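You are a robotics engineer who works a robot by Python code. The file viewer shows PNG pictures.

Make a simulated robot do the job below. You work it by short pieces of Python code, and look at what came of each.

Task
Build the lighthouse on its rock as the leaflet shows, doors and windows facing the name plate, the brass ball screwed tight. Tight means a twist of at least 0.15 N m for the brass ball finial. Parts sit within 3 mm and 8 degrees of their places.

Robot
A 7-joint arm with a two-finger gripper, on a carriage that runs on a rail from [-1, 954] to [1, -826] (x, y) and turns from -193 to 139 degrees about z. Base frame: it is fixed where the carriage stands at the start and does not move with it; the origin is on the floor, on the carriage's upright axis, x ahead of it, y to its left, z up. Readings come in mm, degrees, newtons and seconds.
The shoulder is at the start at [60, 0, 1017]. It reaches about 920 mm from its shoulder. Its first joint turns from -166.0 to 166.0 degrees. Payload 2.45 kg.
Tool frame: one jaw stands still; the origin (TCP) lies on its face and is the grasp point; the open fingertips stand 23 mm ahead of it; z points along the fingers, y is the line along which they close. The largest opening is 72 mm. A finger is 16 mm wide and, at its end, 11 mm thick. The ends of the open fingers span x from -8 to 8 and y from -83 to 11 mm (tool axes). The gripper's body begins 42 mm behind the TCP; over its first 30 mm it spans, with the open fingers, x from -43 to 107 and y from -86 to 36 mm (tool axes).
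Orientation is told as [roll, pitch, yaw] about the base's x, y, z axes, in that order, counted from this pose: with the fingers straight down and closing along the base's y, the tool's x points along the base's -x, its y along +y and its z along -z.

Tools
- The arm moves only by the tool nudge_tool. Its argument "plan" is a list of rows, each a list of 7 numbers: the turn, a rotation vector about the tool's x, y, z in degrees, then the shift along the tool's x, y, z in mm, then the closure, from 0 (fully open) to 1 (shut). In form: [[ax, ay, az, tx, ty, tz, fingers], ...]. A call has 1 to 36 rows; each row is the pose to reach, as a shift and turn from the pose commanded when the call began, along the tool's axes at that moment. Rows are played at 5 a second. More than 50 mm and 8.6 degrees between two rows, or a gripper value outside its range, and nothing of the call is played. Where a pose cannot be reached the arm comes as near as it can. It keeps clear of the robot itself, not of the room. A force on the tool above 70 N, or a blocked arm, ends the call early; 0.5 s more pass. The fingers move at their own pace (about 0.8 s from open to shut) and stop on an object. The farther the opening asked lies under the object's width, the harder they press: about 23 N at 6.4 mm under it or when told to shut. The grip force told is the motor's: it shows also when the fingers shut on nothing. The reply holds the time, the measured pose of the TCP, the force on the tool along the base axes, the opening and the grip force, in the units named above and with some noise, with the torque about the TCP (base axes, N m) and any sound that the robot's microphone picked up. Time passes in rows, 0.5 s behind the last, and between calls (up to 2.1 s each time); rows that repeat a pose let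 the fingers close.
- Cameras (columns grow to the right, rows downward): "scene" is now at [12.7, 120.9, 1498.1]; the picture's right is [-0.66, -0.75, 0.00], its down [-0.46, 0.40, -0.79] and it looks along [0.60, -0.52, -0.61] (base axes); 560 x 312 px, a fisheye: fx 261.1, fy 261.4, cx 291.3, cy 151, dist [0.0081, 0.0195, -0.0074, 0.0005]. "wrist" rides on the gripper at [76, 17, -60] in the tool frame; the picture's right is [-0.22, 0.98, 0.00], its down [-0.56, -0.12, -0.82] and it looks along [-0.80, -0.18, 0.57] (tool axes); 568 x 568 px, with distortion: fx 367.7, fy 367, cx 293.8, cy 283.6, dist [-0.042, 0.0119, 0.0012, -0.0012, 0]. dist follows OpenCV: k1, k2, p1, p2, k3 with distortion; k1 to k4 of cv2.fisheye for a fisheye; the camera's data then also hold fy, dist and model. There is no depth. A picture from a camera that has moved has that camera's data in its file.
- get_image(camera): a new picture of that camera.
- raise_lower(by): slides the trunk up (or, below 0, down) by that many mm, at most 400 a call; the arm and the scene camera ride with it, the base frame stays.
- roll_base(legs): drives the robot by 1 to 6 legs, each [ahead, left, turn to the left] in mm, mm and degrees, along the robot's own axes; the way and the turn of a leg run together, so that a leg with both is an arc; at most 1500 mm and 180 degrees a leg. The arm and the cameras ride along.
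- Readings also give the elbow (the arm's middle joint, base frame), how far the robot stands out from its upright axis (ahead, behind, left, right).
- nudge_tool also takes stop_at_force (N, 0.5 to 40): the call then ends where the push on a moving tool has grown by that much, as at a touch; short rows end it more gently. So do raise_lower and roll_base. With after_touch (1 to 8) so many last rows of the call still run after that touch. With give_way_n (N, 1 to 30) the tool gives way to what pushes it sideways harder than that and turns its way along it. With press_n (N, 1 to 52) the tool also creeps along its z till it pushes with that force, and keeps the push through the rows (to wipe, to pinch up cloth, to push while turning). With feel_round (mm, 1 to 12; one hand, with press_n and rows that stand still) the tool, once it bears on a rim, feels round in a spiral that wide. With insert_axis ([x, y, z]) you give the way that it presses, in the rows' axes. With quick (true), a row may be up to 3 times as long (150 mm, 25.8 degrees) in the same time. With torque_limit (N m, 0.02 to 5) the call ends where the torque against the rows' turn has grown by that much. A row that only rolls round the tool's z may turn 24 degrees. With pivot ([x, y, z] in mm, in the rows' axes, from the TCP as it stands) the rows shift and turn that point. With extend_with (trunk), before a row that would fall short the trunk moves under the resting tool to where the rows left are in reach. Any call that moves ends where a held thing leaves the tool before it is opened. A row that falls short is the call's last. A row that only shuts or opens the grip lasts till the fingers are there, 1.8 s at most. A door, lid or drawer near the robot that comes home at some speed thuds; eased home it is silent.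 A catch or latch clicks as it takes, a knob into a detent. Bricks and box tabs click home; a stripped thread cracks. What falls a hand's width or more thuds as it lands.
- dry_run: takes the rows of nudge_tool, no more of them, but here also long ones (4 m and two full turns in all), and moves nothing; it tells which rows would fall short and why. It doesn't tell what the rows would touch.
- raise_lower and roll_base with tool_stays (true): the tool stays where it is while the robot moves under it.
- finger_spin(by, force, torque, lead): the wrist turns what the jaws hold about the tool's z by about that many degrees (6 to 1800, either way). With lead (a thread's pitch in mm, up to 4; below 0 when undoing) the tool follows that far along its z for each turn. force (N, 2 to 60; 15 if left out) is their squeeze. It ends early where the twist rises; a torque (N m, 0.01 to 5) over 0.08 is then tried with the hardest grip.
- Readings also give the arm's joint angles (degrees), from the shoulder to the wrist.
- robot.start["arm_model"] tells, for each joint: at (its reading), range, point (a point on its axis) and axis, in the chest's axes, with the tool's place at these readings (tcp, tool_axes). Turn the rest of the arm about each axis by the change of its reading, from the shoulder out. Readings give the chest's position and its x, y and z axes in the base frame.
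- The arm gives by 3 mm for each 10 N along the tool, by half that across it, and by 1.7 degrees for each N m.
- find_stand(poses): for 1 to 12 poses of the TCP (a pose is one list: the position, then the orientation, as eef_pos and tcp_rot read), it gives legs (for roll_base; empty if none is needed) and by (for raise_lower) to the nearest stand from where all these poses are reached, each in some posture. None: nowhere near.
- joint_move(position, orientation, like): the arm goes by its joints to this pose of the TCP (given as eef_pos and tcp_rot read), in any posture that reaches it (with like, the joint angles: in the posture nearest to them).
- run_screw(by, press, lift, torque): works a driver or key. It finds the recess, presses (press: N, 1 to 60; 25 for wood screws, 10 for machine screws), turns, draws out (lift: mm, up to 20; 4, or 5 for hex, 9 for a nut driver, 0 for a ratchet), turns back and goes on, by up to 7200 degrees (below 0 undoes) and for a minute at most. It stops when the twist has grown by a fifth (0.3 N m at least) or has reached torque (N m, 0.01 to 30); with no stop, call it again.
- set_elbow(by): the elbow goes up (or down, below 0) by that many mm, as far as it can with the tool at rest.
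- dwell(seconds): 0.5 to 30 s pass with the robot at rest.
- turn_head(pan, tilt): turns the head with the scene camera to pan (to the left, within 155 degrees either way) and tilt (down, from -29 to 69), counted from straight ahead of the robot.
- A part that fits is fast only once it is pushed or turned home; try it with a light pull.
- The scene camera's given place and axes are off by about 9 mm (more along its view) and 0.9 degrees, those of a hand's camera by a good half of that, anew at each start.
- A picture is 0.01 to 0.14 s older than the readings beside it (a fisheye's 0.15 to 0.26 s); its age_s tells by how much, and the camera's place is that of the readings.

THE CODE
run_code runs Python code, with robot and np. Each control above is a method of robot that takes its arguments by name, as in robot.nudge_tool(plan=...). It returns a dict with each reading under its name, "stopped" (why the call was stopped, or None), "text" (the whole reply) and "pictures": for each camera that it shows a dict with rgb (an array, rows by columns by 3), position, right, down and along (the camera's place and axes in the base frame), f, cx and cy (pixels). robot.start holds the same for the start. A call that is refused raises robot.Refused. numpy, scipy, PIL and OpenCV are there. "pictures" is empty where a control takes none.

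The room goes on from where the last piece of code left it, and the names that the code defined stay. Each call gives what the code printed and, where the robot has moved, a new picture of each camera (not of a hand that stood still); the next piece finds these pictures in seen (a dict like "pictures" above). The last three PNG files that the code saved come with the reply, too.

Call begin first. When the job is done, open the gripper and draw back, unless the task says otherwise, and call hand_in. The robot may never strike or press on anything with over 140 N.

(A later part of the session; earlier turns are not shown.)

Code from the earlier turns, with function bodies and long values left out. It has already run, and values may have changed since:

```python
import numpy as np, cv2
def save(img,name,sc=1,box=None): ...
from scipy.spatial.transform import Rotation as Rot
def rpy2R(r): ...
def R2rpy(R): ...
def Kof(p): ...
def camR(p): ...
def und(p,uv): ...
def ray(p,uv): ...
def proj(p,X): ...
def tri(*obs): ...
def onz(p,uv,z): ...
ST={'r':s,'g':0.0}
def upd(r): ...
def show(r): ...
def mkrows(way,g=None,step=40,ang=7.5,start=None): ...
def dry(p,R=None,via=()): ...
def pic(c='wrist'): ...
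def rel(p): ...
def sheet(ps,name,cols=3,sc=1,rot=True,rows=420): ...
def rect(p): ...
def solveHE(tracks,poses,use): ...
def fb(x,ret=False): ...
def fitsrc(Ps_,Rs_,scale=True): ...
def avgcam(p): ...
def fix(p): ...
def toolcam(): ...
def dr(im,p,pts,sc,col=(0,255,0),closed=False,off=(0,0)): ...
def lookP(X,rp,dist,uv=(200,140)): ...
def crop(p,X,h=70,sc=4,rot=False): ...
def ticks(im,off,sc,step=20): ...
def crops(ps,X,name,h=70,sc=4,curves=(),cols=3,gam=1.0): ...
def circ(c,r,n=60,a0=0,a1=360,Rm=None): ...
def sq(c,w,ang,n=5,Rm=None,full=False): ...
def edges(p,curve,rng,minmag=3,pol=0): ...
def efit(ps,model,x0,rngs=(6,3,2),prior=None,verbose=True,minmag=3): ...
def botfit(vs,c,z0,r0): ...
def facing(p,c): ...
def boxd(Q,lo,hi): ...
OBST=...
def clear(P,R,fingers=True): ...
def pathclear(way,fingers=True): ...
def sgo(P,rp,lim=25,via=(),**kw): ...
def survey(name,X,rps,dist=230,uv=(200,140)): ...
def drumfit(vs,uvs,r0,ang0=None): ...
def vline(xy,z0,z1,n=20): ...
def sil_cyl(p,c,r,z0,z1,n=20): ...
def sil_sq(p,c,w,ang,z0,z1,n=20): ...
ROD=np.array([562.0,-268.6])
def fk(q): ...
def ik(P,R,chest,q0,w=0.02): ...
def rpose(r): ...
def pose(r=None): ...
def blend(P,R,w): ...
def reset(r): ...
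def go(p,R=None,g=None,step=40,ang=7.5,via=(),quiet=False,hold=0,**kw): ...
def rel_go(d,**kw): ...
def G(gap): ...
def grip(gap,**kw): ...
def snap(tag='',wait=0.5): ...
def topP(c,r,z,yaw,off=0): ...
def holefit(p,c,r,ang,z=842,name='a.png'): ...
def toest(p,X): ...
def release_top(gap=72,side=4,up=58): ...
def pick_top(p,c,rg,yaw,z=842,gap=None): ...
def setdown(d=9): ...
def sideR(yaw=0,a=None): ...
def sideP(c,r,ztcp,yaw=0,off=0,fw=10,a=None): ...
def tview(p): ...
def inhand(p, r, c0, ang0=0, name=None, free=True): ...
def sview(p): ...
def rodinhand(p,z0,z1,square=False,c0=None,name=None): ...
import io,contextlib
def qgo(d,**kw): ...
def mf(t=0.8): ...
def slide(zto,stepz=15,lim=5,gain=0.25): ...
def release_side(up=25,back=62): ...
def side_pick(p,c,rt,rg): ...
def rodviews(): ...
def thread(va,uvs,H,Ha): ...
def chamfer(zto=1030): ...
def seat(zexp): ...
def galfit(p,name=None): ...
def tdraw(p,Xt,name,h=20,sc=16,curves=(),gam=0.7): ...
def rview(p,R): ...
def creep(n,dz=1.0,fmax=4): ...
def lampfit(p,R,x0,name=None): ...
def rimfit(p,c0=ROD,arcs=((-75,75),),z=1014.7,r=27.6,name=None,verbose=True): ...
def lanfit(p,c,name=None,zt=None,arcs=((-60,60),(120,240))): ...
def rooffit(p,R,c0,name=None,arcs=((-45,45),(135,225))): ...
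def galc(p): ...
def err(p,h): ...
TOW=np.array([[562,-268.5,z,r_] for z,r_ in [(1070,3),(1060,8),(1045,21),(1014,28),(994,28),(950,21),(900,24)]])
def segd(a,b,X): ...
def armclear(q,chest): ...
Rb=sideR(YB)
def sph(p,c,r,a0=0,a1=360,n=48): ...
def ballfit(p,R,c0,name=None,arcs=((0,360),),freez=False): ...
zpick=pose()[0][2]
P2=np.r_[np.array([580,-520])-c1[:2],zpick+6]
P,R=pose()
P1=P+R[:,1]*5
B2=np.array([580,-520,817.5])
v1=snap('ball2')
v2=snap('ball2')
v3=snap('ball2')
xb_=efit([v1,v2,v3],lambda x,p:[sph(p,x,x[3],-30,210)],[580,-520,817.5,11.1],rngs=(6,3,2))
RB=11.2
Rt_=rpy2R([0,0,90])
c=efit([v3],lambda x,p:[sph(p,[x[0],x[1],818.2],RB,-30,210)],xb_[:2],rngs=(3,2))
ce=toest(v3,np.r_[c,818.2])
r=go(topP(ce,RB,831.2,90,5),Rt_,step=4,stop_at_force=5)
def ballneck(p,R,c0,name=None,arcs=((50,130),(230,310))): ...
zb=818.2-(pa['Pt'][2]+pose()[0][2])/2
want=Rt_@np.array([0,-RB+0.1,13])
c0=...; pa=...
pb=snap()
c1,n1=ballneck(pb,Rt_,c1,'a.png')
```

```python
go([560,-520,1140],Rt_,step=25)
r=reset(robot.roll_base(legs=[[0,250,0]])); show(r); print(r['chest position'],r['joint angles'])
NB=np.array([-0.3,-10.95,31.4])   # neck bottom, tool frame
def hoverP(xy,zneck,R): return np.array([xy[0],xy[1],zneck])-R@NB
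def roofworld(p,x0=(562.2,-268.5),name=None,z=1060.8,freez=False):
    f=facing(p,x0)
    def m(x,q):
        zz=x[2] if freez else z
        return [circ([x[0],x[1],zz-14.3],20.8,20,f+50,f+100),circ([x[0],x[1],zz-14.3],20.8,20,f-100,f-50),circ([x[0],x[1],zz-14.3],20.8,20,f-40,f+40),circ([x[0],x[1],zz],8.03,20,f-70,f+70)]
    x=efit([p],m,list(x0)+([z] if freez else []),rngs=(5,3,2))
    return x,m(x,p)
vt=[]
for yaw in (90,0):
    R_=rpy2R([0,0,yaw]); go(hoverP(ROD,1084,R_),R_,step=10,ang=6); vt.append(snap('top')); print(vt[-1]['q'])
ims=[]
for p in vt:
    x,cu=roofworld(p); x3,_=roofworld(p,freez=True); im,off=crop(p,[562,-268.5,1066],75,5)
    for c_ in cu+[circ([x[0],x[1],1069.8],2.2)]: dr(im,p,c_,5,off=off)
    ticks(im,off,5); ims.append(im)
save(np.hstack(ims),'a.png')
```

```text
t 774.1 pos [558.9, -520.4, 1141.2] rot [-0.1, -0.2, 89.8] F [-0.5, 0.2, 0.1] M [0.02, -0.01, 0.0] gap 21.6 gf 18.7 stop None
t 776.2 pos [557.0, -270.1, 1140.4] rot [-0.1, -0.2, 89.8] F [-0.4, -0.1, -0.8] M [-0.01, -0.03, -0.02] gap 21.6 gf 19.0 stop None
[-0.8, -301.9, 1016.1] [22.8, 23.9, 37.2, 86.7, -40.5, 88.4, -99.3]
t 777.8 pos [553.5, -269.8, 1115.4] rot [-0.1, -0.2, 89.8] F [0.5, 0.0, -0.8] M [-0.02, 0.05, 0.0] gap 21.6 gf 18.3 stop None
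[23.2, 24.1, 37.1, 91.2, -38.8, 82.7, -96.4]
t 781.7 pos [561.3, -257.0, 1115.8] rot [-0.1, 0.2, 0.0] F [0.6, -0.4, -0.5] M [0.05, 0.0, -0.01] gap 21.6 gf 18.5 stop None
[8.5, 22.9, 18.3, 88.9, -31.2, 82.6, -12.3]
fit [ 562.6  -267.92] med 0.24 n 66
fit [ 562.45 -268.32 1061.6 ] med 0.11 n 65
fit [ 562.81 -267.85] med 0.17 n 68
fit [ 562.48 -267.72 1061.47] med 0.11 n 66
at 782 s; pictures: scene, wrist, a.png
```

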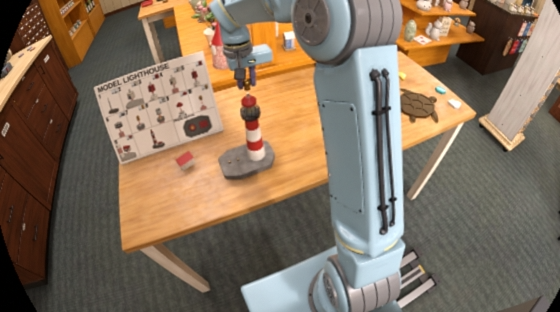

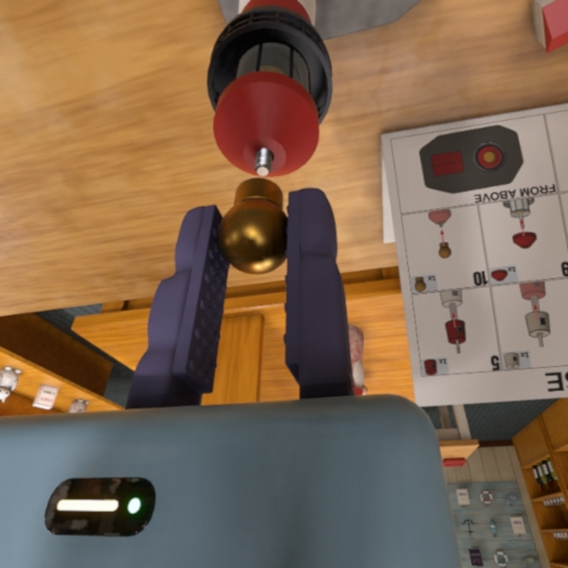

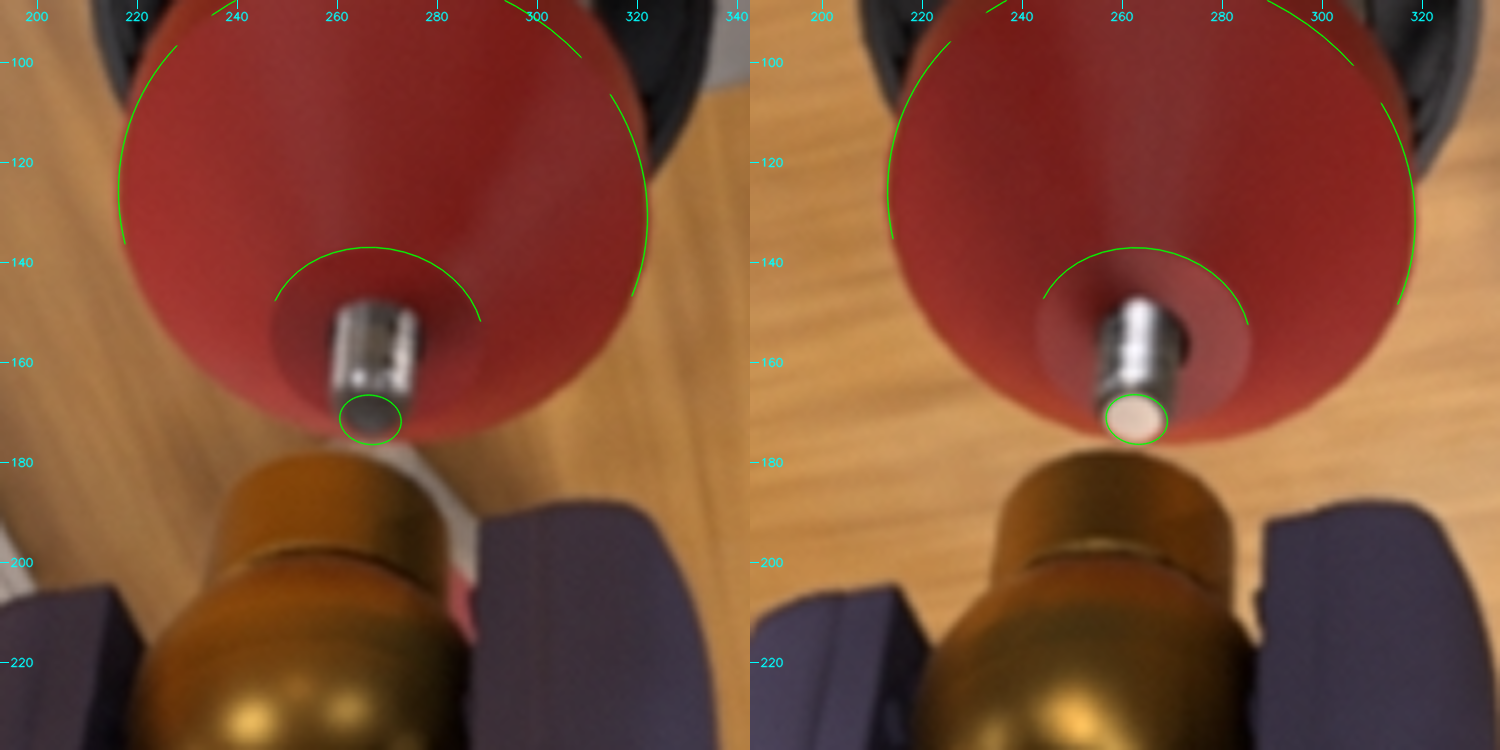

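```python
YS=120; Rs1=rpy2R([0,0,YS]); RODc=np.array([562.4,-268.2])
go(hoverP(RODc,1080,Rs1),Rs1,via=[(hoverP(RODc,1084,rpy2R([0,0,40])),rpy2R([0,0,40])),(hoverP(RODc,1084,rpy2R([0,0,80])),rpy2R([0,0,80]))],step=10,ang=6)
go(hoverP(RODc,1073,Rs1),Rs1,step=3)
def berr(p):
    with contextlib.redirect_stdout(io.StringIO()): x,_=roofworld(p,freez=True)
    X=np.r_[x[:2]+[-0.2,-0.3],x[2]+8.3]; d=X-(p['Pt']+p['Rt']@NB); return d
for i in range(3):
    p=snap(); e=berr(p); print('tip - neck',e)
    if np.linalg.norm(e[:2])<0.35: break
    qgo([e[0]*.9,e[1]*.9,0])
print(p['q'])
hit=creep(9,0.8,fmax=1.8)
p=snap(); print('tip - neck',berr(p)); ballneck(p,Rs1,Rs1@np.array([-.7,-11,13.6]),'a.png')
```

```text
t 786.8 pos [553.0, -274.3, 1111.6] rot [0.2, 0.2, 119.9] F [0.0, -0.4, -0.2] M [-0.01, -0.03, -0.01] gap 21.6 gf 18.7 stop None
t 787.7 pos [553.8, -275.1, 1104.4] rot [0.3, 0.3, 119.8] F [0.0, -0.7, -0.4] M [0.03, 0.0, 0.01] gap 21.6 gf 18.7 stop None
tip - neck [-1.    1.38 -3.76]
tip - neck [-0.21 -0.62 -3.31]
tip - neck [-0.23 -0.59 -3.27]
[26.4, 25.7, 41.6, 92.4, -41.6, 81.8, -123.7]
[ 551.8 -273.8 1103.6] [552.9, -272.9, 1105.0] F [-0.22  0.32 -0.41] [0.01, 0.02, 0.0]
[ 551.8 -273.8 1102.8] [552.7, -273.6, 1103.0] F [ 0.   -0.01 -0.38] [-0.02, 0.03, 0.0]
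[ 551.8 -273.8 1102. ] [552.8, -274.2, 1102.1] F [ 0.07 -0.02 -0.36] [0.01, -0.02, 0.01]
[ 551.8 -273.8 1101.2] [553.1, -273.6, 1100.9] F [ 0.1   0.27 -0.7 ] [0.03, 0.04, 0.02]
[ 551.8 -273.8 1100.4] [553.1, -273.6, 1101.0] F [-0.07 -0.23 -0.79] [-0.03, 0.0, -0.01]
[ 551.8 -273.8 1099.6] [553.6, -273.9, 1100.1] F [ 0.14 -0.25 -0.43] [0.01, 0.0, 0.02]
[ 551.8 -273.8 1098.8] [552.5, -273.9, 1098.5] F [-0.22 -0.1  -0.72] [-0.01, -0.01, -0.03]
[ 551.8 -273.8 1098. ] [552.5, -273.9, 1098.6] F [ 0.33 -0.04 -0.66] [0.0, -0.03, 0.01]
[ 551.8 -273.8 1097.2] [553.2, -274.2, 1097.6] F [-0.21  0.12 -0.61] [0.01, 0.0, -0.04]
tip - neck [-0.2  -0.26  3.54]
ball [ -0.66 -11.    13.6 ] neck [  0.23 -10.81  31.8 ]
at 800 s; pictures: scene, wrist, a.png
```

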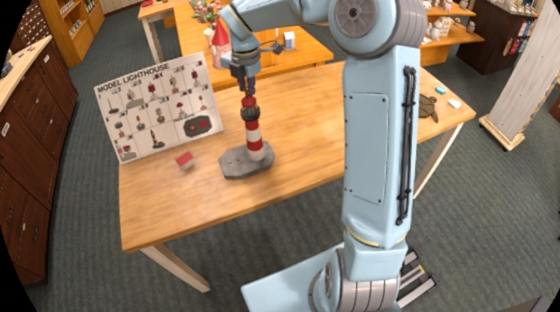

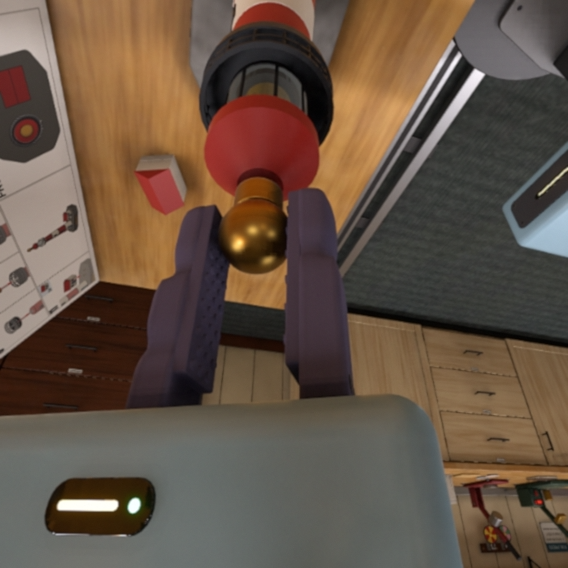

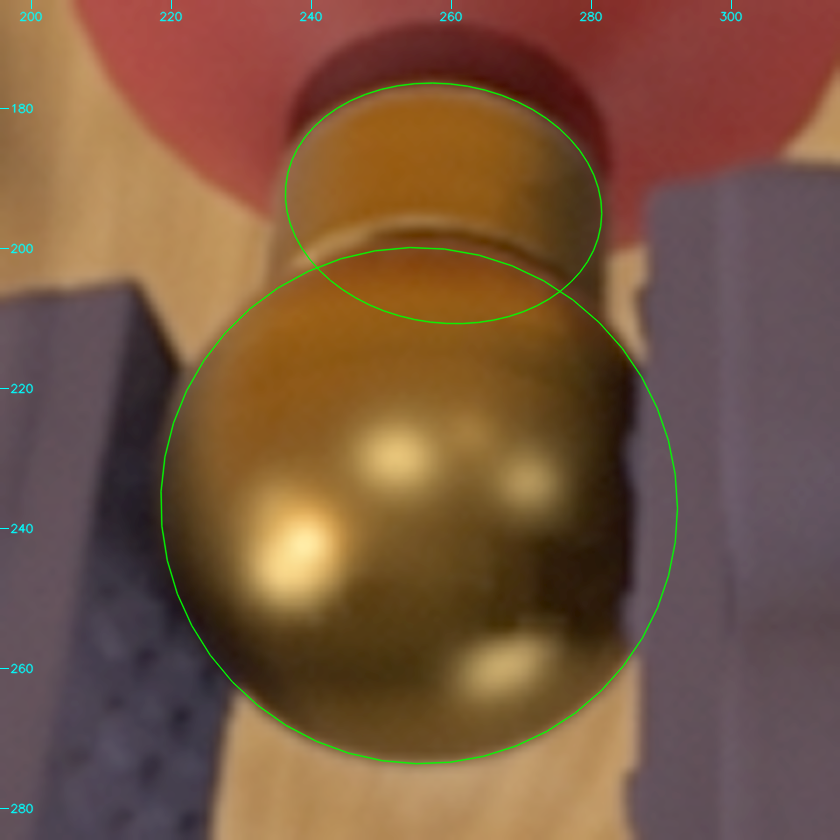

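```python
hit=creep(7,0.7,fmax=1.8)
p=snap(); print('tip - neck',berr(p)); ballneck(p,Rs1,Rs1@np.array([-.7,-11,13.6]),'a.png'); print(ST['r']['text'])
```

```text
[ 551.8 -273.8 1096.5] [553.2, -273.5, 1096.8] F [-0.07  0.18 -0.95] [-0.01, -0.03, -0.04]
[ 551.8 -273.8 1095.8] [553.3, -273.3, 1096.7] F [ 1.12  2.69 -0.55] [0.03, -0.01, 0.06]
[ 552.1 -273.2 1095.1] [553.3, -273.3, 1096.7] F [ 0.56 -0.1   0.04] [-0.04, 0.01, 0.0]
[ 552.1 -273.2 1094.4] [553.4, -273.3, 1096.7] F [-2.15  0.62  3.03] [0.06, 0.01, 0.01]
tip - neck [-0.15 -0.54  5.65]
ball [ -0.46 -10.89  13.6 ] neck [  0.28 -10.76  31.8 ]
time: 804.6
eef_pos: [553.4, -273.3, 1096.7]
tcp_rot: [0.4, 0.1, 119.8]
ft_force: [-3.2, 0.4, 2.1]
mean force: [-2.52, 0.69, 2.5]
moment: [0.0, 0.02, 0.03]
finger_gap: 21.6
grasp_force: 18.7
joint angles: [26.4, 26.2, 41.4, 93.4, -41.4, 80.1, -122.8]
elbow: [254.2, -367.6, 1368.5]
trunk travel left (down, up): [-499.0, 91.0]
robot x, y, heading: [0.5, -298.4, 0.2]
stands out: [632.0, 228.0, 1465.0, 736.0]
chest position: [-1.1, -300.7, 1015.7]
chest axes: [[1.0, 0.0076, 0.0003], [-0.0076, 1.0, -0.0001], [-0.0003, 0.0001, 1.0]]
head pan, tilt: [-25.1, 50.0]
at 805 s; pictures: scene, wrist, a.png
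```

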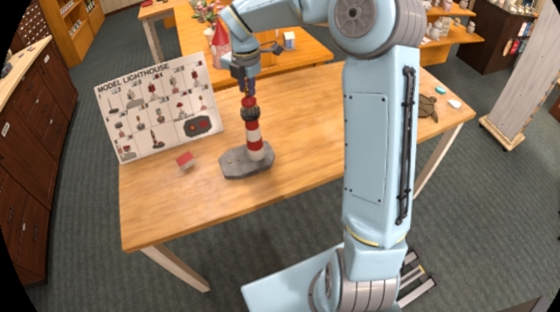

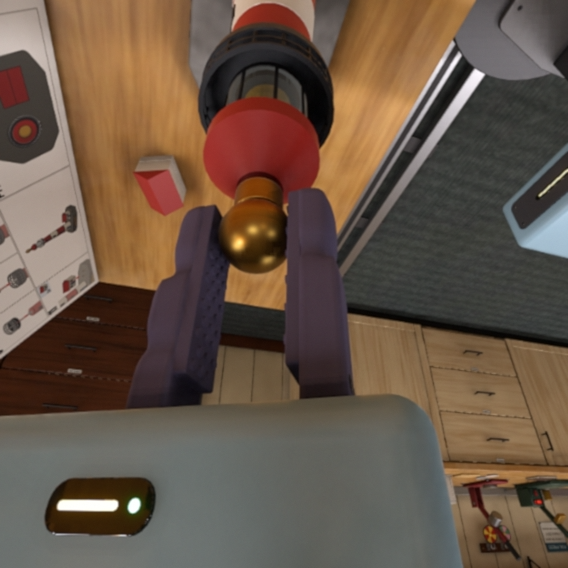

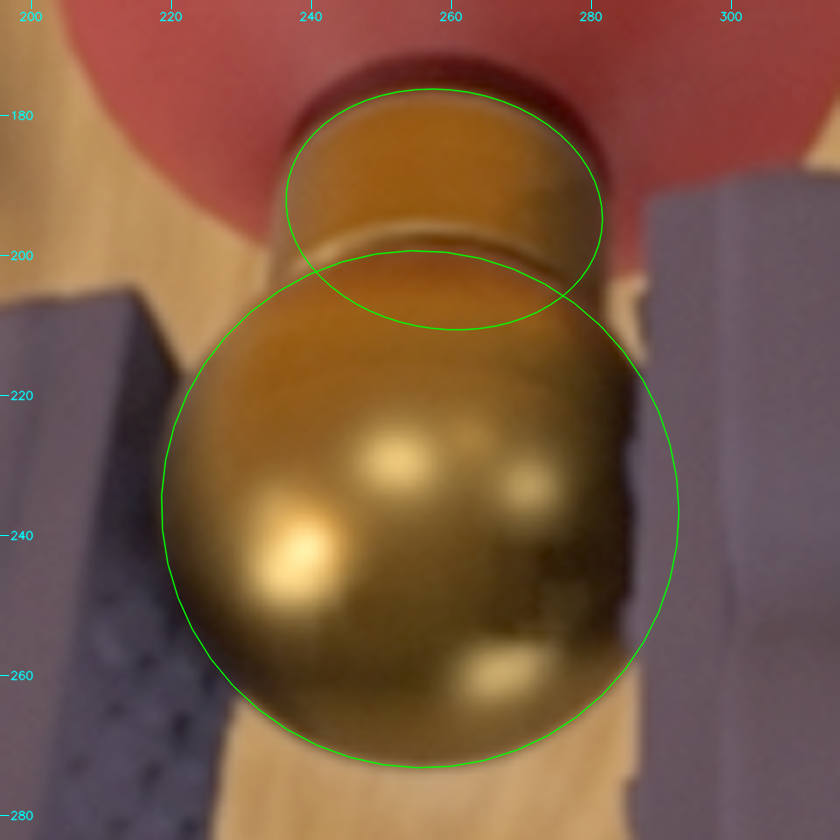

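```python
NB=np.array([-0.2,-10.85,31.4])
def turn(deg,dz,tl=0.12):
    P0,R_=pose(); n=int(np.ceil(abs(deg)/7.5)); rows=[]; C=P0+R_@NB
    for i in range(1,n+1):
        Rz=Rot.from_rotvec([0,0,-np.radians(deg*i/n)]).as_matrix(); Ri=Rz@R_; Pi=C-[0,0,dz*i/n]-Ri@NB
        rows.append([float(v) for v in np.r_[np.degrees(Rot.from_matrix(R_.T@Ri).as_rotvec()),R_.T@(Pi-P0),ST['g']]])
    r=upd(robot.nudge_tool(plan=rows,torque_limit=tl))
    ST['est']=rpose(r) if r['stopped'] else (Pi,Ri)
    if r['stopped']: print('STOP',r['stopped'])
    return r
qgo([-0.4,0.1,0]); print(mf())
for i in range(9):
    r=turn(30,0.08); F=mf(0.6); rr=ST['r']; print(rr['tcp_rot'],rr['eef_pos'][2],'F',F,'M',rr['moment'],'j7',rr['joint angles'][6])
    if r['stopped']: break
    d=np.r_[np.clip(F[:2]*0.2,-0.6,0.6)*(np.linalg.norm(F[:2])>0.8),-0.4 if F[2]<0.8 else (0.3 if F[2]>5 else 0)]
    if np.any(d): qgo(d)
p=snap(); print('tip - neck',berr(p)); R_=pose()[1]; ballneck(p,R_,R_@np.array([-.7,-11,13.6]),'a.png')
```

```text
[-0.41  0.02  2.56]
[0.1, 0.1, 90.2] 1096.4 F [4.23 0.96 2.91] M [0.02, -0.09, 0.02] j7 -94.9
[0.1, 0.1, 59.7] 1096.2 F [ 3.53 -1.14  0.72] M [-0.01, 0.01, 0.02] j7 -65.6
[0.0, 0.1, 29.7] 1095.9 F [ 2.26 -0.74  2.93] M [0.0, -0.03, 0.01] j7 -37.8
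[-0.1, 0.0, -0.3] 1095.3 F [-0.21 -2.04  4.99] M [-0.01, -0.01, 0.01] j7 -10.1
[-0.3, -0.2, -30.1] 1095.6 F [-1.04 -1.86  4.68] M [-0.02, 0.02, 0.01] j7 17.0
[-0.2, -0.1, -60.3] 1094.5 F [-0.82 -1.56  2.72] M [-0.01, 0.02, -0.01] j7 43.9
[0.0, -0.1, -89.9] 1094.7 F [ 0.19 -1.3   2.69] M [-0.01, 0.04, -0.02] j7 70.3
[-0.2, -0.4, -119.9] 1095.6 F [-3.86 -1.5   2.36] M [0.02, 0.02, 0.03] j7 97.9
[-0.1, -0.1, -150.0] 1094.7 F [-4.03  1.99  2.74] M [-0.06, 0.0, 0.01] j7 124.8
tip - neck [ 0.48 -0.01  6.75]
ball [  0.52 -10.86  13.6 ] neck [  1.98 -10.25  31.8 ]
at 825 s; pictures: scene, wrist, a.png
```

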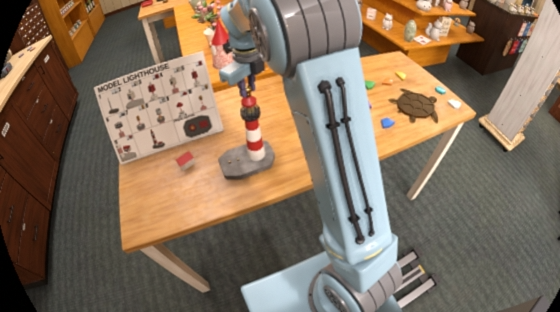

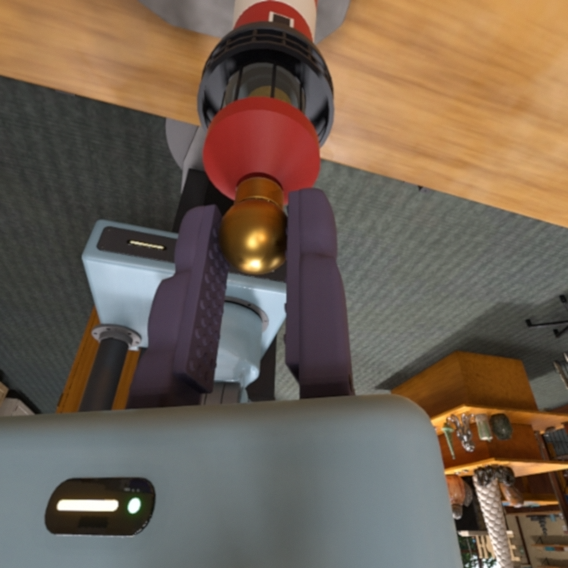

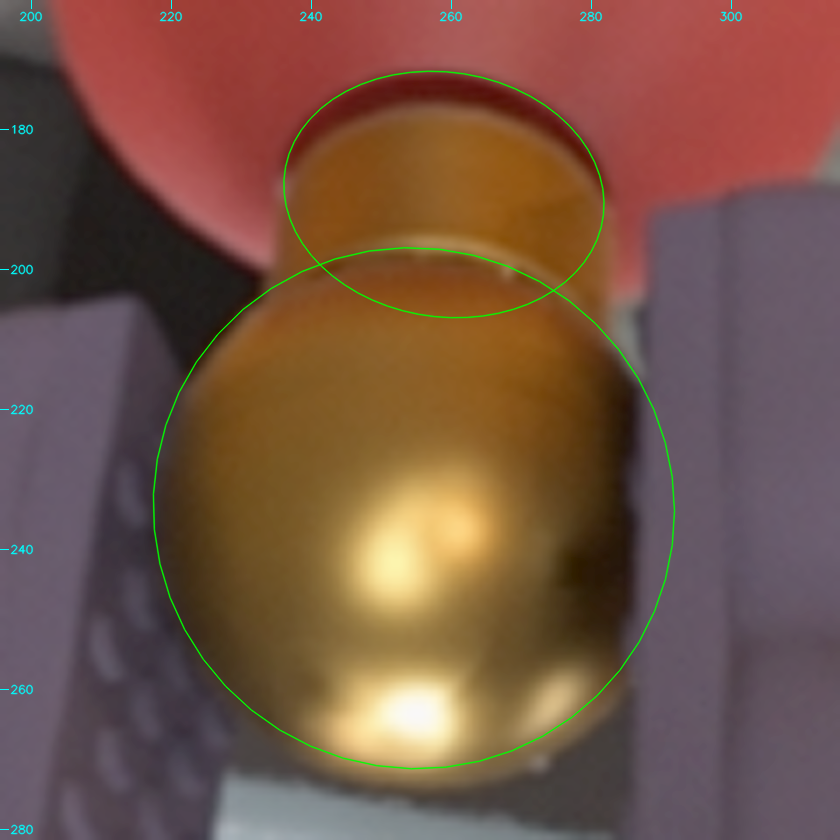

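```python
for i in range(3):
    F=mf(); print(F)
    if np.linalg.norm(F[:2])<1: break
    qgo(np.r_[np.clip(F[:2]*0.2,-0.6,0.6),0])
for i in range(4):
    qgo([0,0,0.7]); F=mf(); print(ST['r']['eef_pos'],F)
    if F[2]<-2.5: break
```

```text
[-3.31  1.08  2.37]
[-0.02  0.78  2.35]
[567.1, -279.0, 1094.6] [-0.41  0.15  0.29]
[567.1, -279.1, 1094.7] [ 1.13  2.03 -2.44]
[567.1, -279.1, 1094.7] [ 1.41  2.44 -2.51]
at 830 s; pictures: scene, wrist
```

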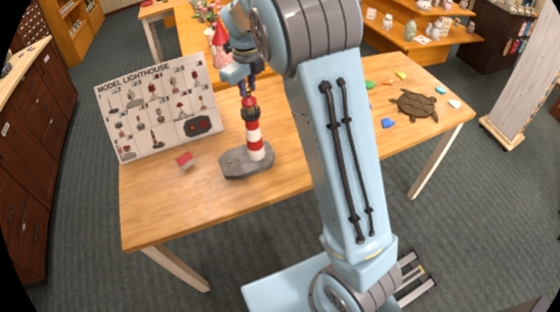

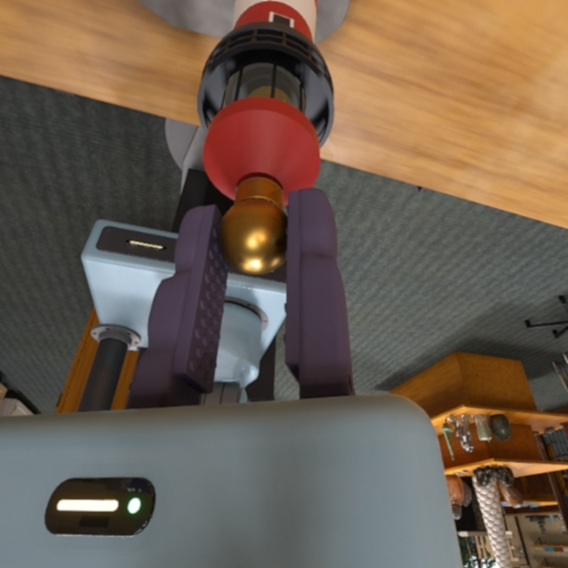

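```python
qgo([0.2,0.3,-1.3]); print(mf())
def rewind(yaw_to):
    grip(34,quiet=True); P0,R_=pose(); C=P0+R_@NB; N2=NB+[0,-5.5,0]
    y0=R2rpy(R_)[2]; way=[]
    for y in np.linspace(y0,yaw_to,int(abs(yaw_to-y0)/7.4)+2):
        Ri=rpy2R([0,0,y]); way.append((C-Ri@N2,Ri))
    go(*way[-1],via=way[:-1],quiet=True)
    Ri=way[-1][1]; go(C-Ri@(NB+[0,-1.2,0]),Ri,quiet=True)
    for i in range(3):
        p=snap(); e=berr(p); print('tip - neck',e)
        if np.linalg.norm(e[:2])<0.5: break
        qgo([e[0]*.8,e[1]*.8,0])
rewind(60)
grip(14); print(mf())
r=reset(robot.finger_spin(by=1080,force=15,torque=0.22,lead=1.0)); print(r['text'])
```

```text
[ 0.02  0.36 -0.13]
  !! ['mean force: [0.65, -0.95, 0.39]']
tip - neck [ 1.14 -0.81  1.53]
tip - neck [1.13 0.34 7.23]
tip - neck [1.12 0.34 7.24]
t 842.8 pos [553.0, -263.4, 1094.7] rot [0.0, 0.2, 60.0] F [0.5, 0.1, -0.9] M [-0.02, 0.02, -0.01] gap 21.6 gf 18.6 stop None
  !! ['mean force: [-0.63, 0.24, -0.12]']
[ 0.76  0.19 -0.11]
time: 870.7
eef_pos: [548.5, -263.1, 1089.1]
tcp_rot: [-0.1, 0.9, -69.5]
ft_force: [-0.2, 1.5, -0.6]
mean force: [-3.03, 1.89, -0.28]
moment: [0.0, 0.0, 0.02]
finger_gap: 0.1
grasp_force: 18.3
joint angles: [-36.0, 27.2, -46.3, 95.0, -0.8, 79.7, 31.4]
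elbow: [243.5, -199.0, 1365.2]
trunk travel left (down, up): [-499.0, 91.0]
robot x, y, heading: [0.5, -298.4, 0.2]
stands out: [614.0, 228.0, 1465.0, 736.0]
chest position: [0.8, -301.0, 1015.2]
chest axes: [[1.0, 0.0076, 0.0], [-0.0076, 1.0, -0.0001], [0.0, 0.0001, 1.0]]
head pan, tilt: [-25.1, 50.0]
fingers rolled: 311.0
strokes: 3
stopped: the grip shut on nothing
at 871 s; pictures: scene, wrist
```

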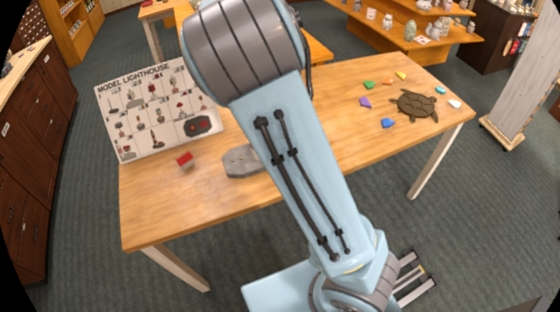

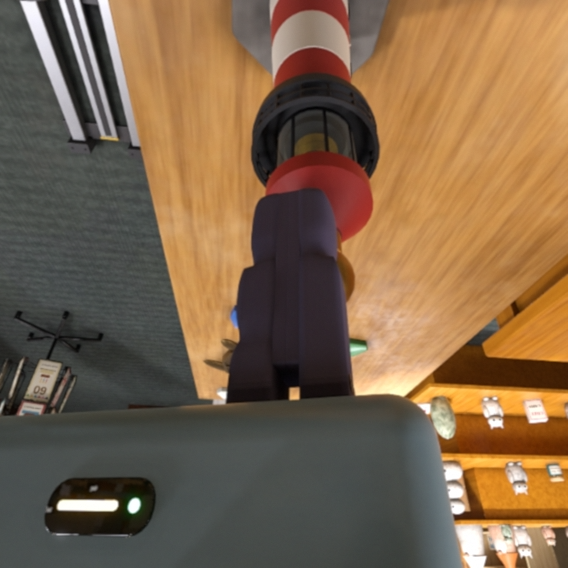

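```python
ST['g']=1.0
p=snap(); print(ST['r']['mean force'],p['Pt'])
c=onz(p,(320,205),1046.7); print(c)
f=facing(p,c)
x=efit([p],lambda x,q:[circ([x[0],x[1],1046.9],20.8,20,f+40,f+150),circ([x[0],x[1],1046.9],20.8,20,f-70,f+40)],c[:2],rngs=(8,4,2))
im=cv2.resize(p['rgb'][:340,200:420],None,fx=3,fy=3,interpolation=cv2.INTER_CUBIC)
dr(im,p,circ([x[0],x[1],1046.9],20.8),3,off=(200,0))
for z,r_ in ((994,27.6),(950,20.7),(908,23.4),(866,26.2)): dr(im,p,circ([x[0],x[1],z],r_),3,off=(200,0))
dr(im,p,sph(p,[x[0],x[1],1080.5],11.2),3,off=(200,0))
save(im,'a.png'); print(p['Rt'].T@(np.r_[x,1080.5]-p['Pt']))
```

```text
[-0.5, 1.87, 0.11] [ 548.53 -262.89 1089.13]
[ 561.39 -277.37 1046.7 ]
fit [ 559.9  -274.25] med 0.28 n 25
[-14.74   6.66   8.41]
at 871 s; pictures: scene, wrist, a.png
```

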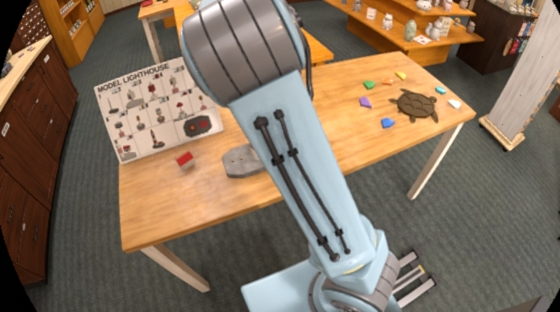

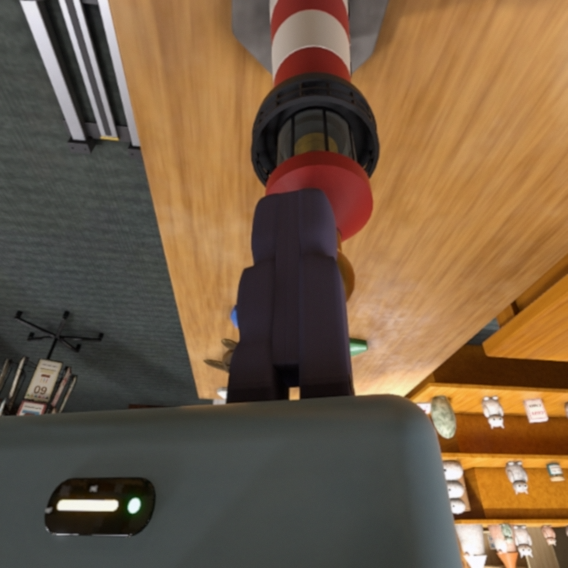

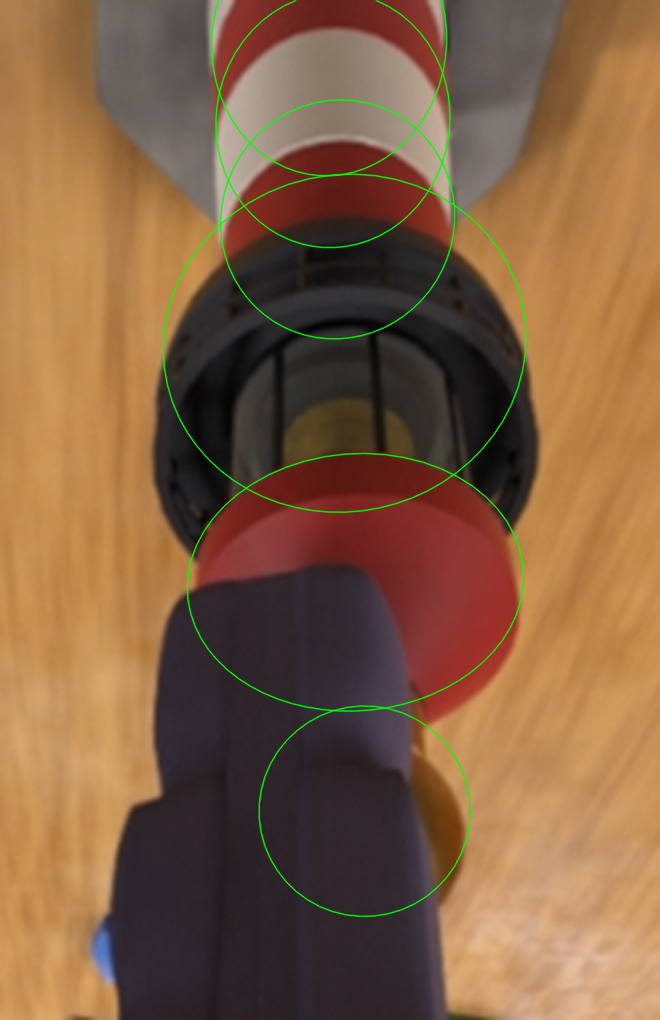

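```python
P,R=pose()
r=go(P+R[:,0]*14,R,step=2); print(mf())
r=rel_go([0,0,45],step=10)
grip(40)
p=snap()
x,cu=roofworld(p,x0=(562.5,-281),z=1061.2)
im=cv2.resize(p['rgb'][:340,180:420],None,fx=3,fy=3,interpolation=cv2.INTER_CUBIC)
for c_ in cu: dr(im,p,c_,3,off=(180,0))
for z,r_ in ((994,27.6),(950,20.7),(908,23.4),(866,26.2)): dr(im,p,circ([x[0],x[1],z],r_),3,off=(180,0))
save(im,'a.png')
```

```text
t 873.0 pos [545.3, -252.5, 1090.0] rot [-0.1, 0.8, -69.5] F [0.5, 0.1, 0.0] M [0.01, 0.0, 0.01] gap 0.1 gf 18.7 stop None
[ 0.14 -0.09 -0.23]
t 875.2 pos [542.8, -250.2, 1135.9] rot [0.0, 0.8, -69.6] F [-0.8, 0.1, 0.4] M [-0.02, 0.05, 0.03] gap 0.1 gf 18.0 stop None
t 876.3 pos [544.2, -251.5, 1134.5] rot [0.0, 0.8, -69.6] F [0.2, 0.1, 0.5] M [0.0, -0.01, 0.02] gap 40.0 gf 0.1 stop None
  !! ['mean force: [-0.05, -0.16, 0.0]']
fit [ 561.67 -279.43] med 0.08 n 73
at 877 s; pictures: scene, wrist, a.png
```

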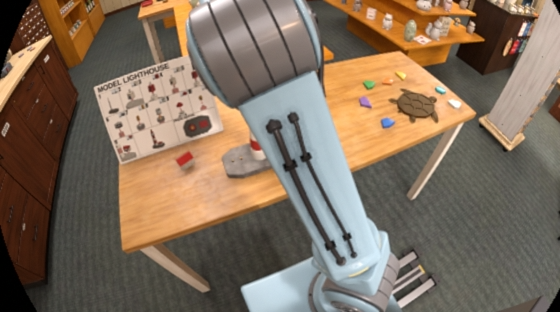

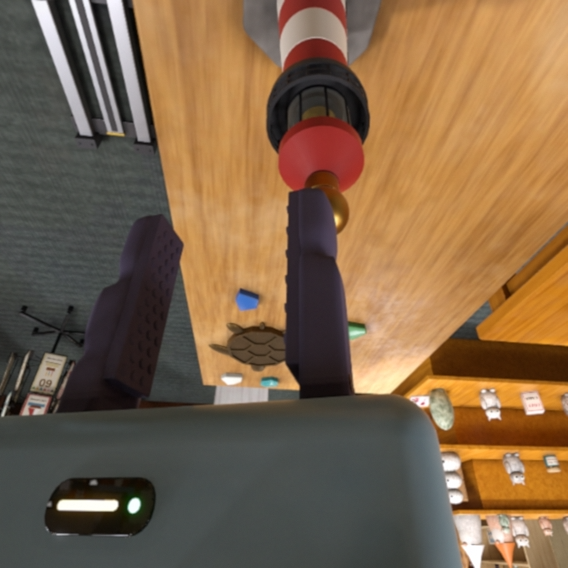

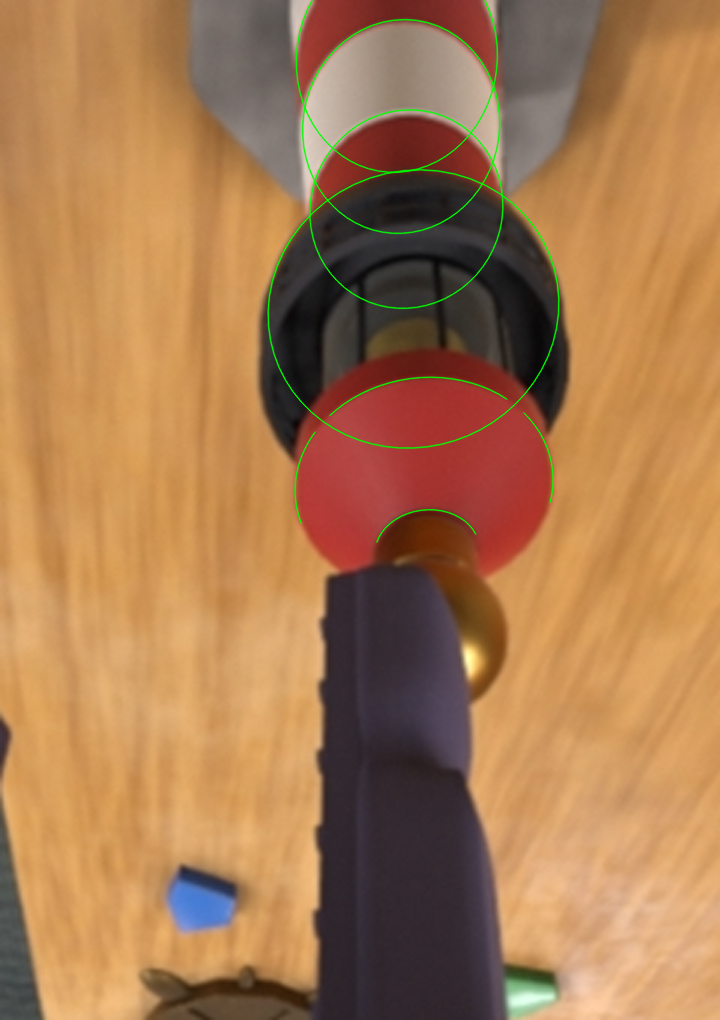

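```python
RODc=np.array([561.7,-279.6]); ROD=RODc.copy(); OBST['rod']=vline(ROD,825,1092,50); TOW[:,:2]=ROD
def openP(xy,zball,R,side=9): return np.array([xy[0],xy[1],zball])-R@np.array([0,-RB-side,13.2])
vt=[]
for yaw in (-60,10,80):
    R_=rpy2R([0,0,yaw]); go(openP(RODc,1112,R_),R_,step=10,ang=6,via=[(pose()[0]+[0,0,0],None)]); vt.append(snap('top2'))
print(vt[-1]['q'])
xs=efit(vt,lambda x,p:[sph(p,x,RB,-30,210)],[RODc[0],RODc[1],1080],rngs=(6,3,2))
ims=[]
for p in vt:
    x,cu=roofworld(p,x0=RODc,freez=True); y=efit([p],lambda y,p:[sph(p,[x[0],x[1],y[0]],RB,-30,210)],[1080],rngs=(5,2)); print('ball over roof top',y[0]-x[2])
    im,off=crop(p,[RODc[0],RODc[1],1066],60,4)
    ticks(im,off,4); ims.append(im)
save(np.hstack(ims),'a.png')
```

```text
t 879.1 pos [578.7, -269.4, 1126.0] rot [0.1, 0.0, -60.1] F [0.2, 0.2, 0.5] M [0.01, 0.01, 0.02] gap 40.0 gf 0.0 stop None
t 882.6 pos [558.6, -261.6, 1126.2] rot [-0.1, 0.0, 9.6] F [-0.9, 0.0, 0.0] M [0.0, 0.02, -0.01] gap 40.0 gf 0.1 stop None
t 886.1 pos [542.9, -276.2, 1126.1] rot [-0.3, 0.1, 79.9] F [-0.5, -0.6, 0.9] M [0.0, -0.01, 0.03] gap 40.0 gf 0.0 stop None
[-11.2, 18.9, -11.6, 92.4, -19.5, 81.7, -104.1]
fit [ 560.68 -279.41 1080.51] med 0.25 n 98
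fit [ 561.21 -279.28 1061.3 ] med 0.08 n 69
fit [1080.6] med 1.19 n 48
ball over roof top 19.303926139109763
fit [ 561.74 -280.63 1061.77] med 0.11 n 72
fit [1080.6] med 0.13 n 48
ball over roof top 18.83081759637912
fit [ 561.8  -279.27 1062.42] med 0.08 n 71
fit [1081.72] med 1.16 n 44
ball over roof top 19.29775718056112
at 887 s; pictures: scene, wrist, a.png
```

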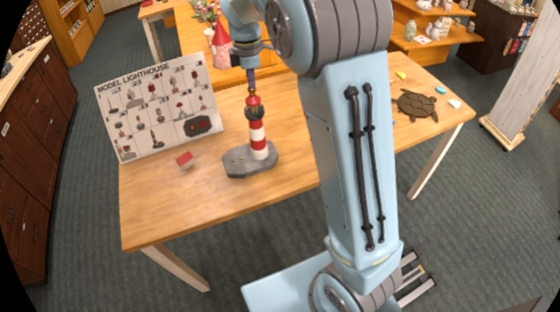

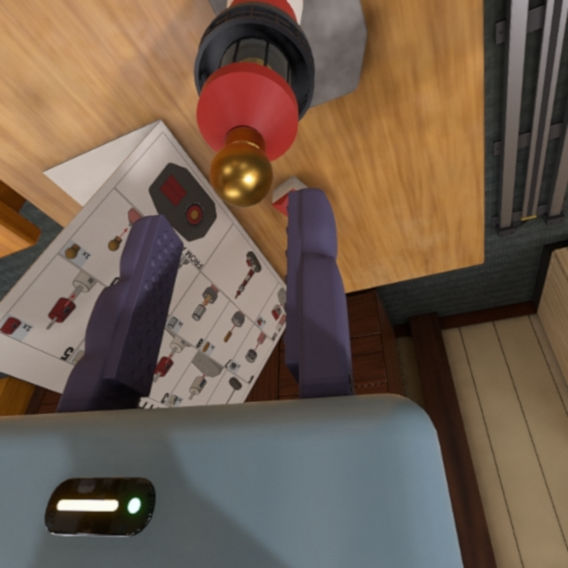

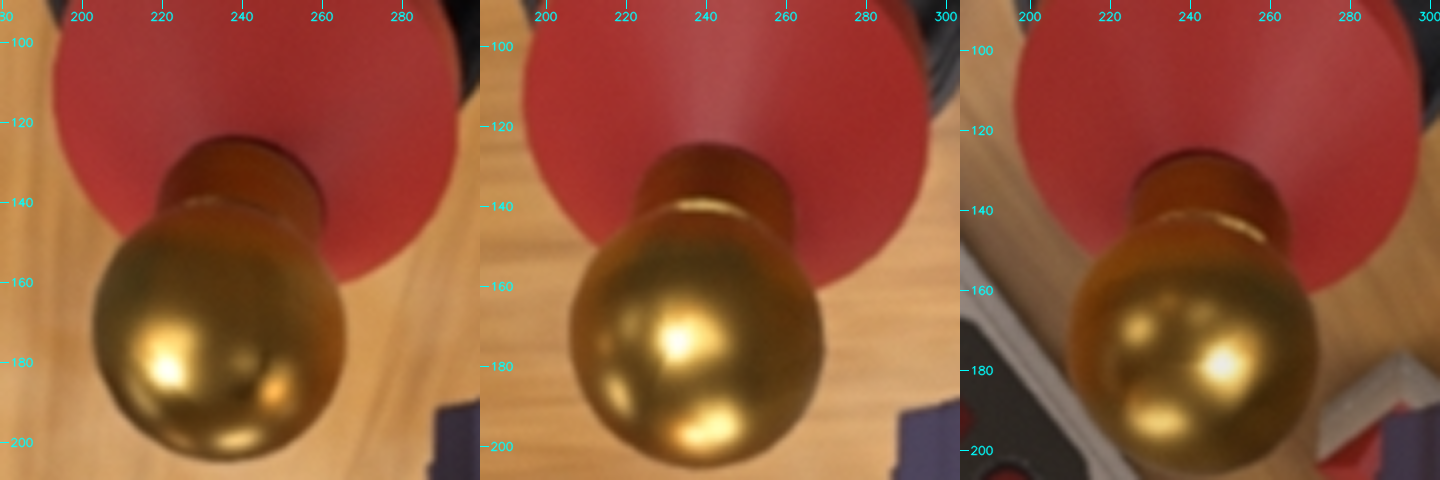

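```python
NB=np.array([0,-10.9,31.4])
def berr2(p,c0):
    x=efit([p],lambda x,p:[sph(p,[x[0],x[1],c0[2]],RB,a,b) for a,b in ((50,130),(230,310))],c0[:2],rngs=(6,3,2),verbose=False)
    return np.r_[x,c0[2]]
def regrip(yaw,zb):
    R_=rpy2R([0,0,yaw]); Bc=np.r_[xs[:2],zb]
    go(openP(Bc,zb,R_,1.5),R_,via=[(openP(Bc,zb,R_,7),R_)],step=5,quiet=True,stop_at_force=6)
    for i in range(4):
        p=snap(); b=berr2(p,Bc); t=p['Rt'].T@(b-p['Pt']); print('ball in hand',t)
        e=(t-[0,-11.3,0])*[1,1,0]
        if np.linalg.norm(e)<0.5: break
        qgo(R_@e*0.8)
    grip(27,quiet=True); grip(0); print(mf())
R_=rpy2R([0,0,120]); go(openP(xs,1112,R_,7),R_,ang=6,g=G(36))
regrip(120,1080.5)
def screw(n,deg=30,tl=0.12,pitch=1.0):
    for i in range(n):
        r=turn(deg,pitch*deg/360,tl); F=mf(0.6); rr=ST['r']; print(rr['tcp_rot'],rr['eef_pos'][2],'F',F,'M',r['moment'][2],rr['moment'],'j7',rr['joint angles'][6],'gap',rr['finger_gap'])
        if r['stopped'] or abs(rr['moment'][2])>0.13: return True
        d=np.r_[np.clip(F[:2]*0.2,-0.6,0.6)*(np.linalg.norm(F[:2])>0.8),-0.3 if F[2]<0.3 else (0.3 if F[2]>4 else 0)]
        if np.any(d): qgo(d)
    return False
tight=screw(9)
p=snap(); crops([p],xs[:3]-[0,0,8],'a.png',h=70,sc=5)
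```

```text
t 888.4 pos [545.4, -289.2, 1125.5] rot [0.0, 0.2, 120.0] F [-0.6, -0.6, 0.1] M [-0.01, -0.02, 0.0] gap 36.0 gf 0.0 stop None
ball in hand [ -1.43 -12.31  13.84]
ball in hand [ -1.1  -11.65  13.05]
ball in hand [  0.73 -11.34  12.75]
ball in hand [  0.12 -11.19  12.76]
  !! ['mean force: [-0.73, -0.34, -0.09]']
t 896.1 pos [550.3, -284.4, 1092.6] rot [0.0, 0.2, 119.8] F [2.5, 0.5, 0.0] M [-0.01, 0.01, 0.0] gap 21.4 gf 23.3 stop None
  !! ['mean force: [1.24, 0.61, -0.13]']
[2.14 1.18 0.36]
[0.0, 0.0, 89.8] 1093.4 F [0.49 0.94 0.45] M 0.01 [0.02, 0.01, 0.01] j7 -112.6 gap 21.4
[0.0, 0.2, 59.7] 1092.8 F [-0.48 -0.53  0.16] M -0.01 [-0.04, -0.02, 0.01] j7 -84.0 gap 21.4
[-0.1, 0.0, 29.9] 1094.1 F [ 1.34 -2.16  0.03] M 0.02 [0.04, 0.03, 0.01] j7 -56.4 gap 21.4
[0.0, -0.1, -0.2] 1093.6 F [ 0.95 -0.31 -0.03] M 0.02 [0.0, -0.03, -0.02] j7 -30.3 gap 21.4
[0.0, -0.1, -29.9] 1092.2 F [ 2.17 -0.26  2.74] M 0.06 [-0.01, -0.02, 0.04] j7 -4.5 gap 21.4
[0.1, 0.0, -60.0] 1094.0 F [-1.93 -1.19  0.14] M -0.01 [0.01, 0.01, 0.01] j7 19.6 gap 21.4
[0.1, -0.1, -90.3] 1092.8 F [-0.98 -2.64  2.42] M 0.05 [-0.06, 0.01, 0.04] j7 44.0 gap 21.4
[0.0, 0.1, -120.1] 1092.5 F [ 0.29 -0.27  3.08] M 0.01 [-0.03, 0.03, 0.03] j7 67.2 gap 21.4
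[-0.1, 0.2, -149.9] 1092.6 F [-0.89  1.4   3.15] M 0.0 [0.02, 0.0, 0.01] j7 88.4 gap 21.4
at 916 s; pictures: scene, wrist, a.png
```

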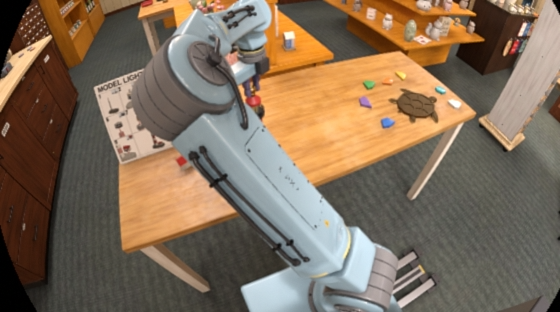

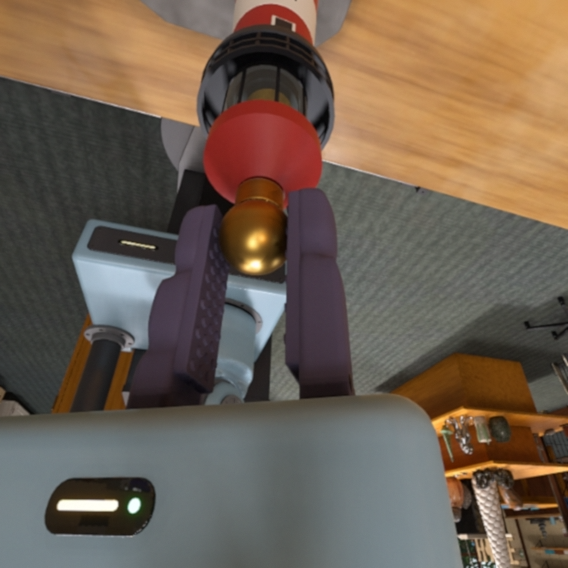

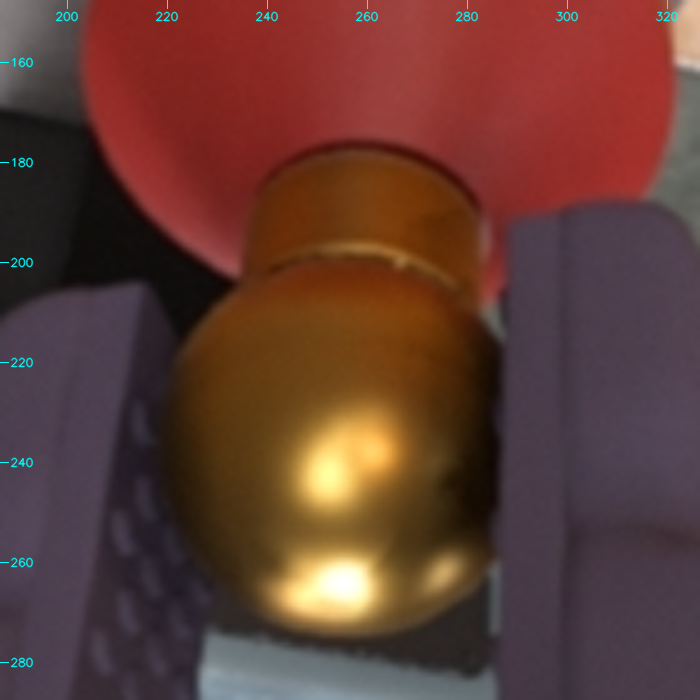

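```python
def rewind2(yaw_to):
    F=mf(); qgo(np.r_[np.clip(F[:2]*0.2,-0.6,0.6),0.4 if F[2]>2 else 0])
    grip(36,quiet=True); P0,R_=pose(); C=P0+R_@NB; N2=NB+[0,-6.5,0]
    y0=R2rpy(R_)[2]; way=[]
    for y in np.linspace(y0,yaw_to,int(abs(yaw_to-y0)/8.2)+2):
        Ri=rpy2R([0,0,y]); way.append((C-Ri@N2,Ri))
    go(*way[-1],via=way[:-1],quiet=True,ang=8.4); print(ST['r']['joint angles'],ST['r']['elbow'])
rewind2(120)
regrip(120,1079.8)
tight=screw(8)
p=snap(); crops([p],xs[:3]-[0,0,8],'a.png',h=70,sc=5)
```

```text
!! ['mean force: [0.42, -1.0, 1.44]']
[-4.1, 20.4, -4.1, 95.8, -19.7, 75.1, -141.2] [235.0, -289.9, 1383.2]
ball in hand [ -1.69 -12.46  13.81]
ball in hand [ -0.68 -11.33  12.97]
ball in hand [ -0.62 -11.27  12.92]
ball in hand [  1.82 -10.96  12.03]
  !! ['mean force: [-0.06, 0.02, 0.18]']
t 932.1 pos [550.8, -284.8, 1092.0] rot [0.0, 0.1, 120.3] F [2.0, 0.6, 0.5] M [-0.01, -0.03, -0.01] gap 21.5 gf 23.1 stop None
  !! ['mean force: [2.0, 0.64, 0.2]']
[2.83 0.93 0.03]
[-0.2, 0.0, 90.0] 1092.9 F [2.83 1.94 0.21] M 0.0 [0.04, -0.02, 0.05] j7 -112.2 gap 21.5
[0.1, -0.1, 60.0] 1092.9 F [ 0.27 -0.57 -0.18] M 0.01 [-0.04, -0.01, 0.01] j7 -84.7 gap 21.5
[-0.1, -0.1, 30.1] 1092.4 F [ 0.66 -1.59  0.33] M 0.0 [0.01, -0.01, -0.02] j7 -56.9 gap 21.5
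[-0.1, -0.2, -0.1] 1092.8 F [ 0.2   0.63 -0.03] M 0.02 [-0.02, 0.01, -0.03] j7 -29.7 gap 21.5
[-0.1, -0.3, -30.2] 1092.7 F [0.19 0.08 3.34] M 0.03 [-0.01, 0.02, 0.06] j7 -4.5 gap 21.5
[-0.1, -0.4, -60.2] 1092.2 F [-1.75 -1.09  2.4 ] M 0.02 [-0.01, -0.01, 0.03] j7 20.7 gap 21.5
[-0.2, -0.2, -89.9] 1092.8 F [ 0.15 -0.23  2.78] M 0.02 [-0.02, 0.01, 0.04] j7 43.8 gap 21.5
[-0.1, -0.1, -120.1] 1091.7 F [-0.25  0.08  2.55] M 0.0 [0.01, 0.03, -0.01] j7 67.1 gap 21.5
at 949 s; pictures: scene, wrist, a.png
```

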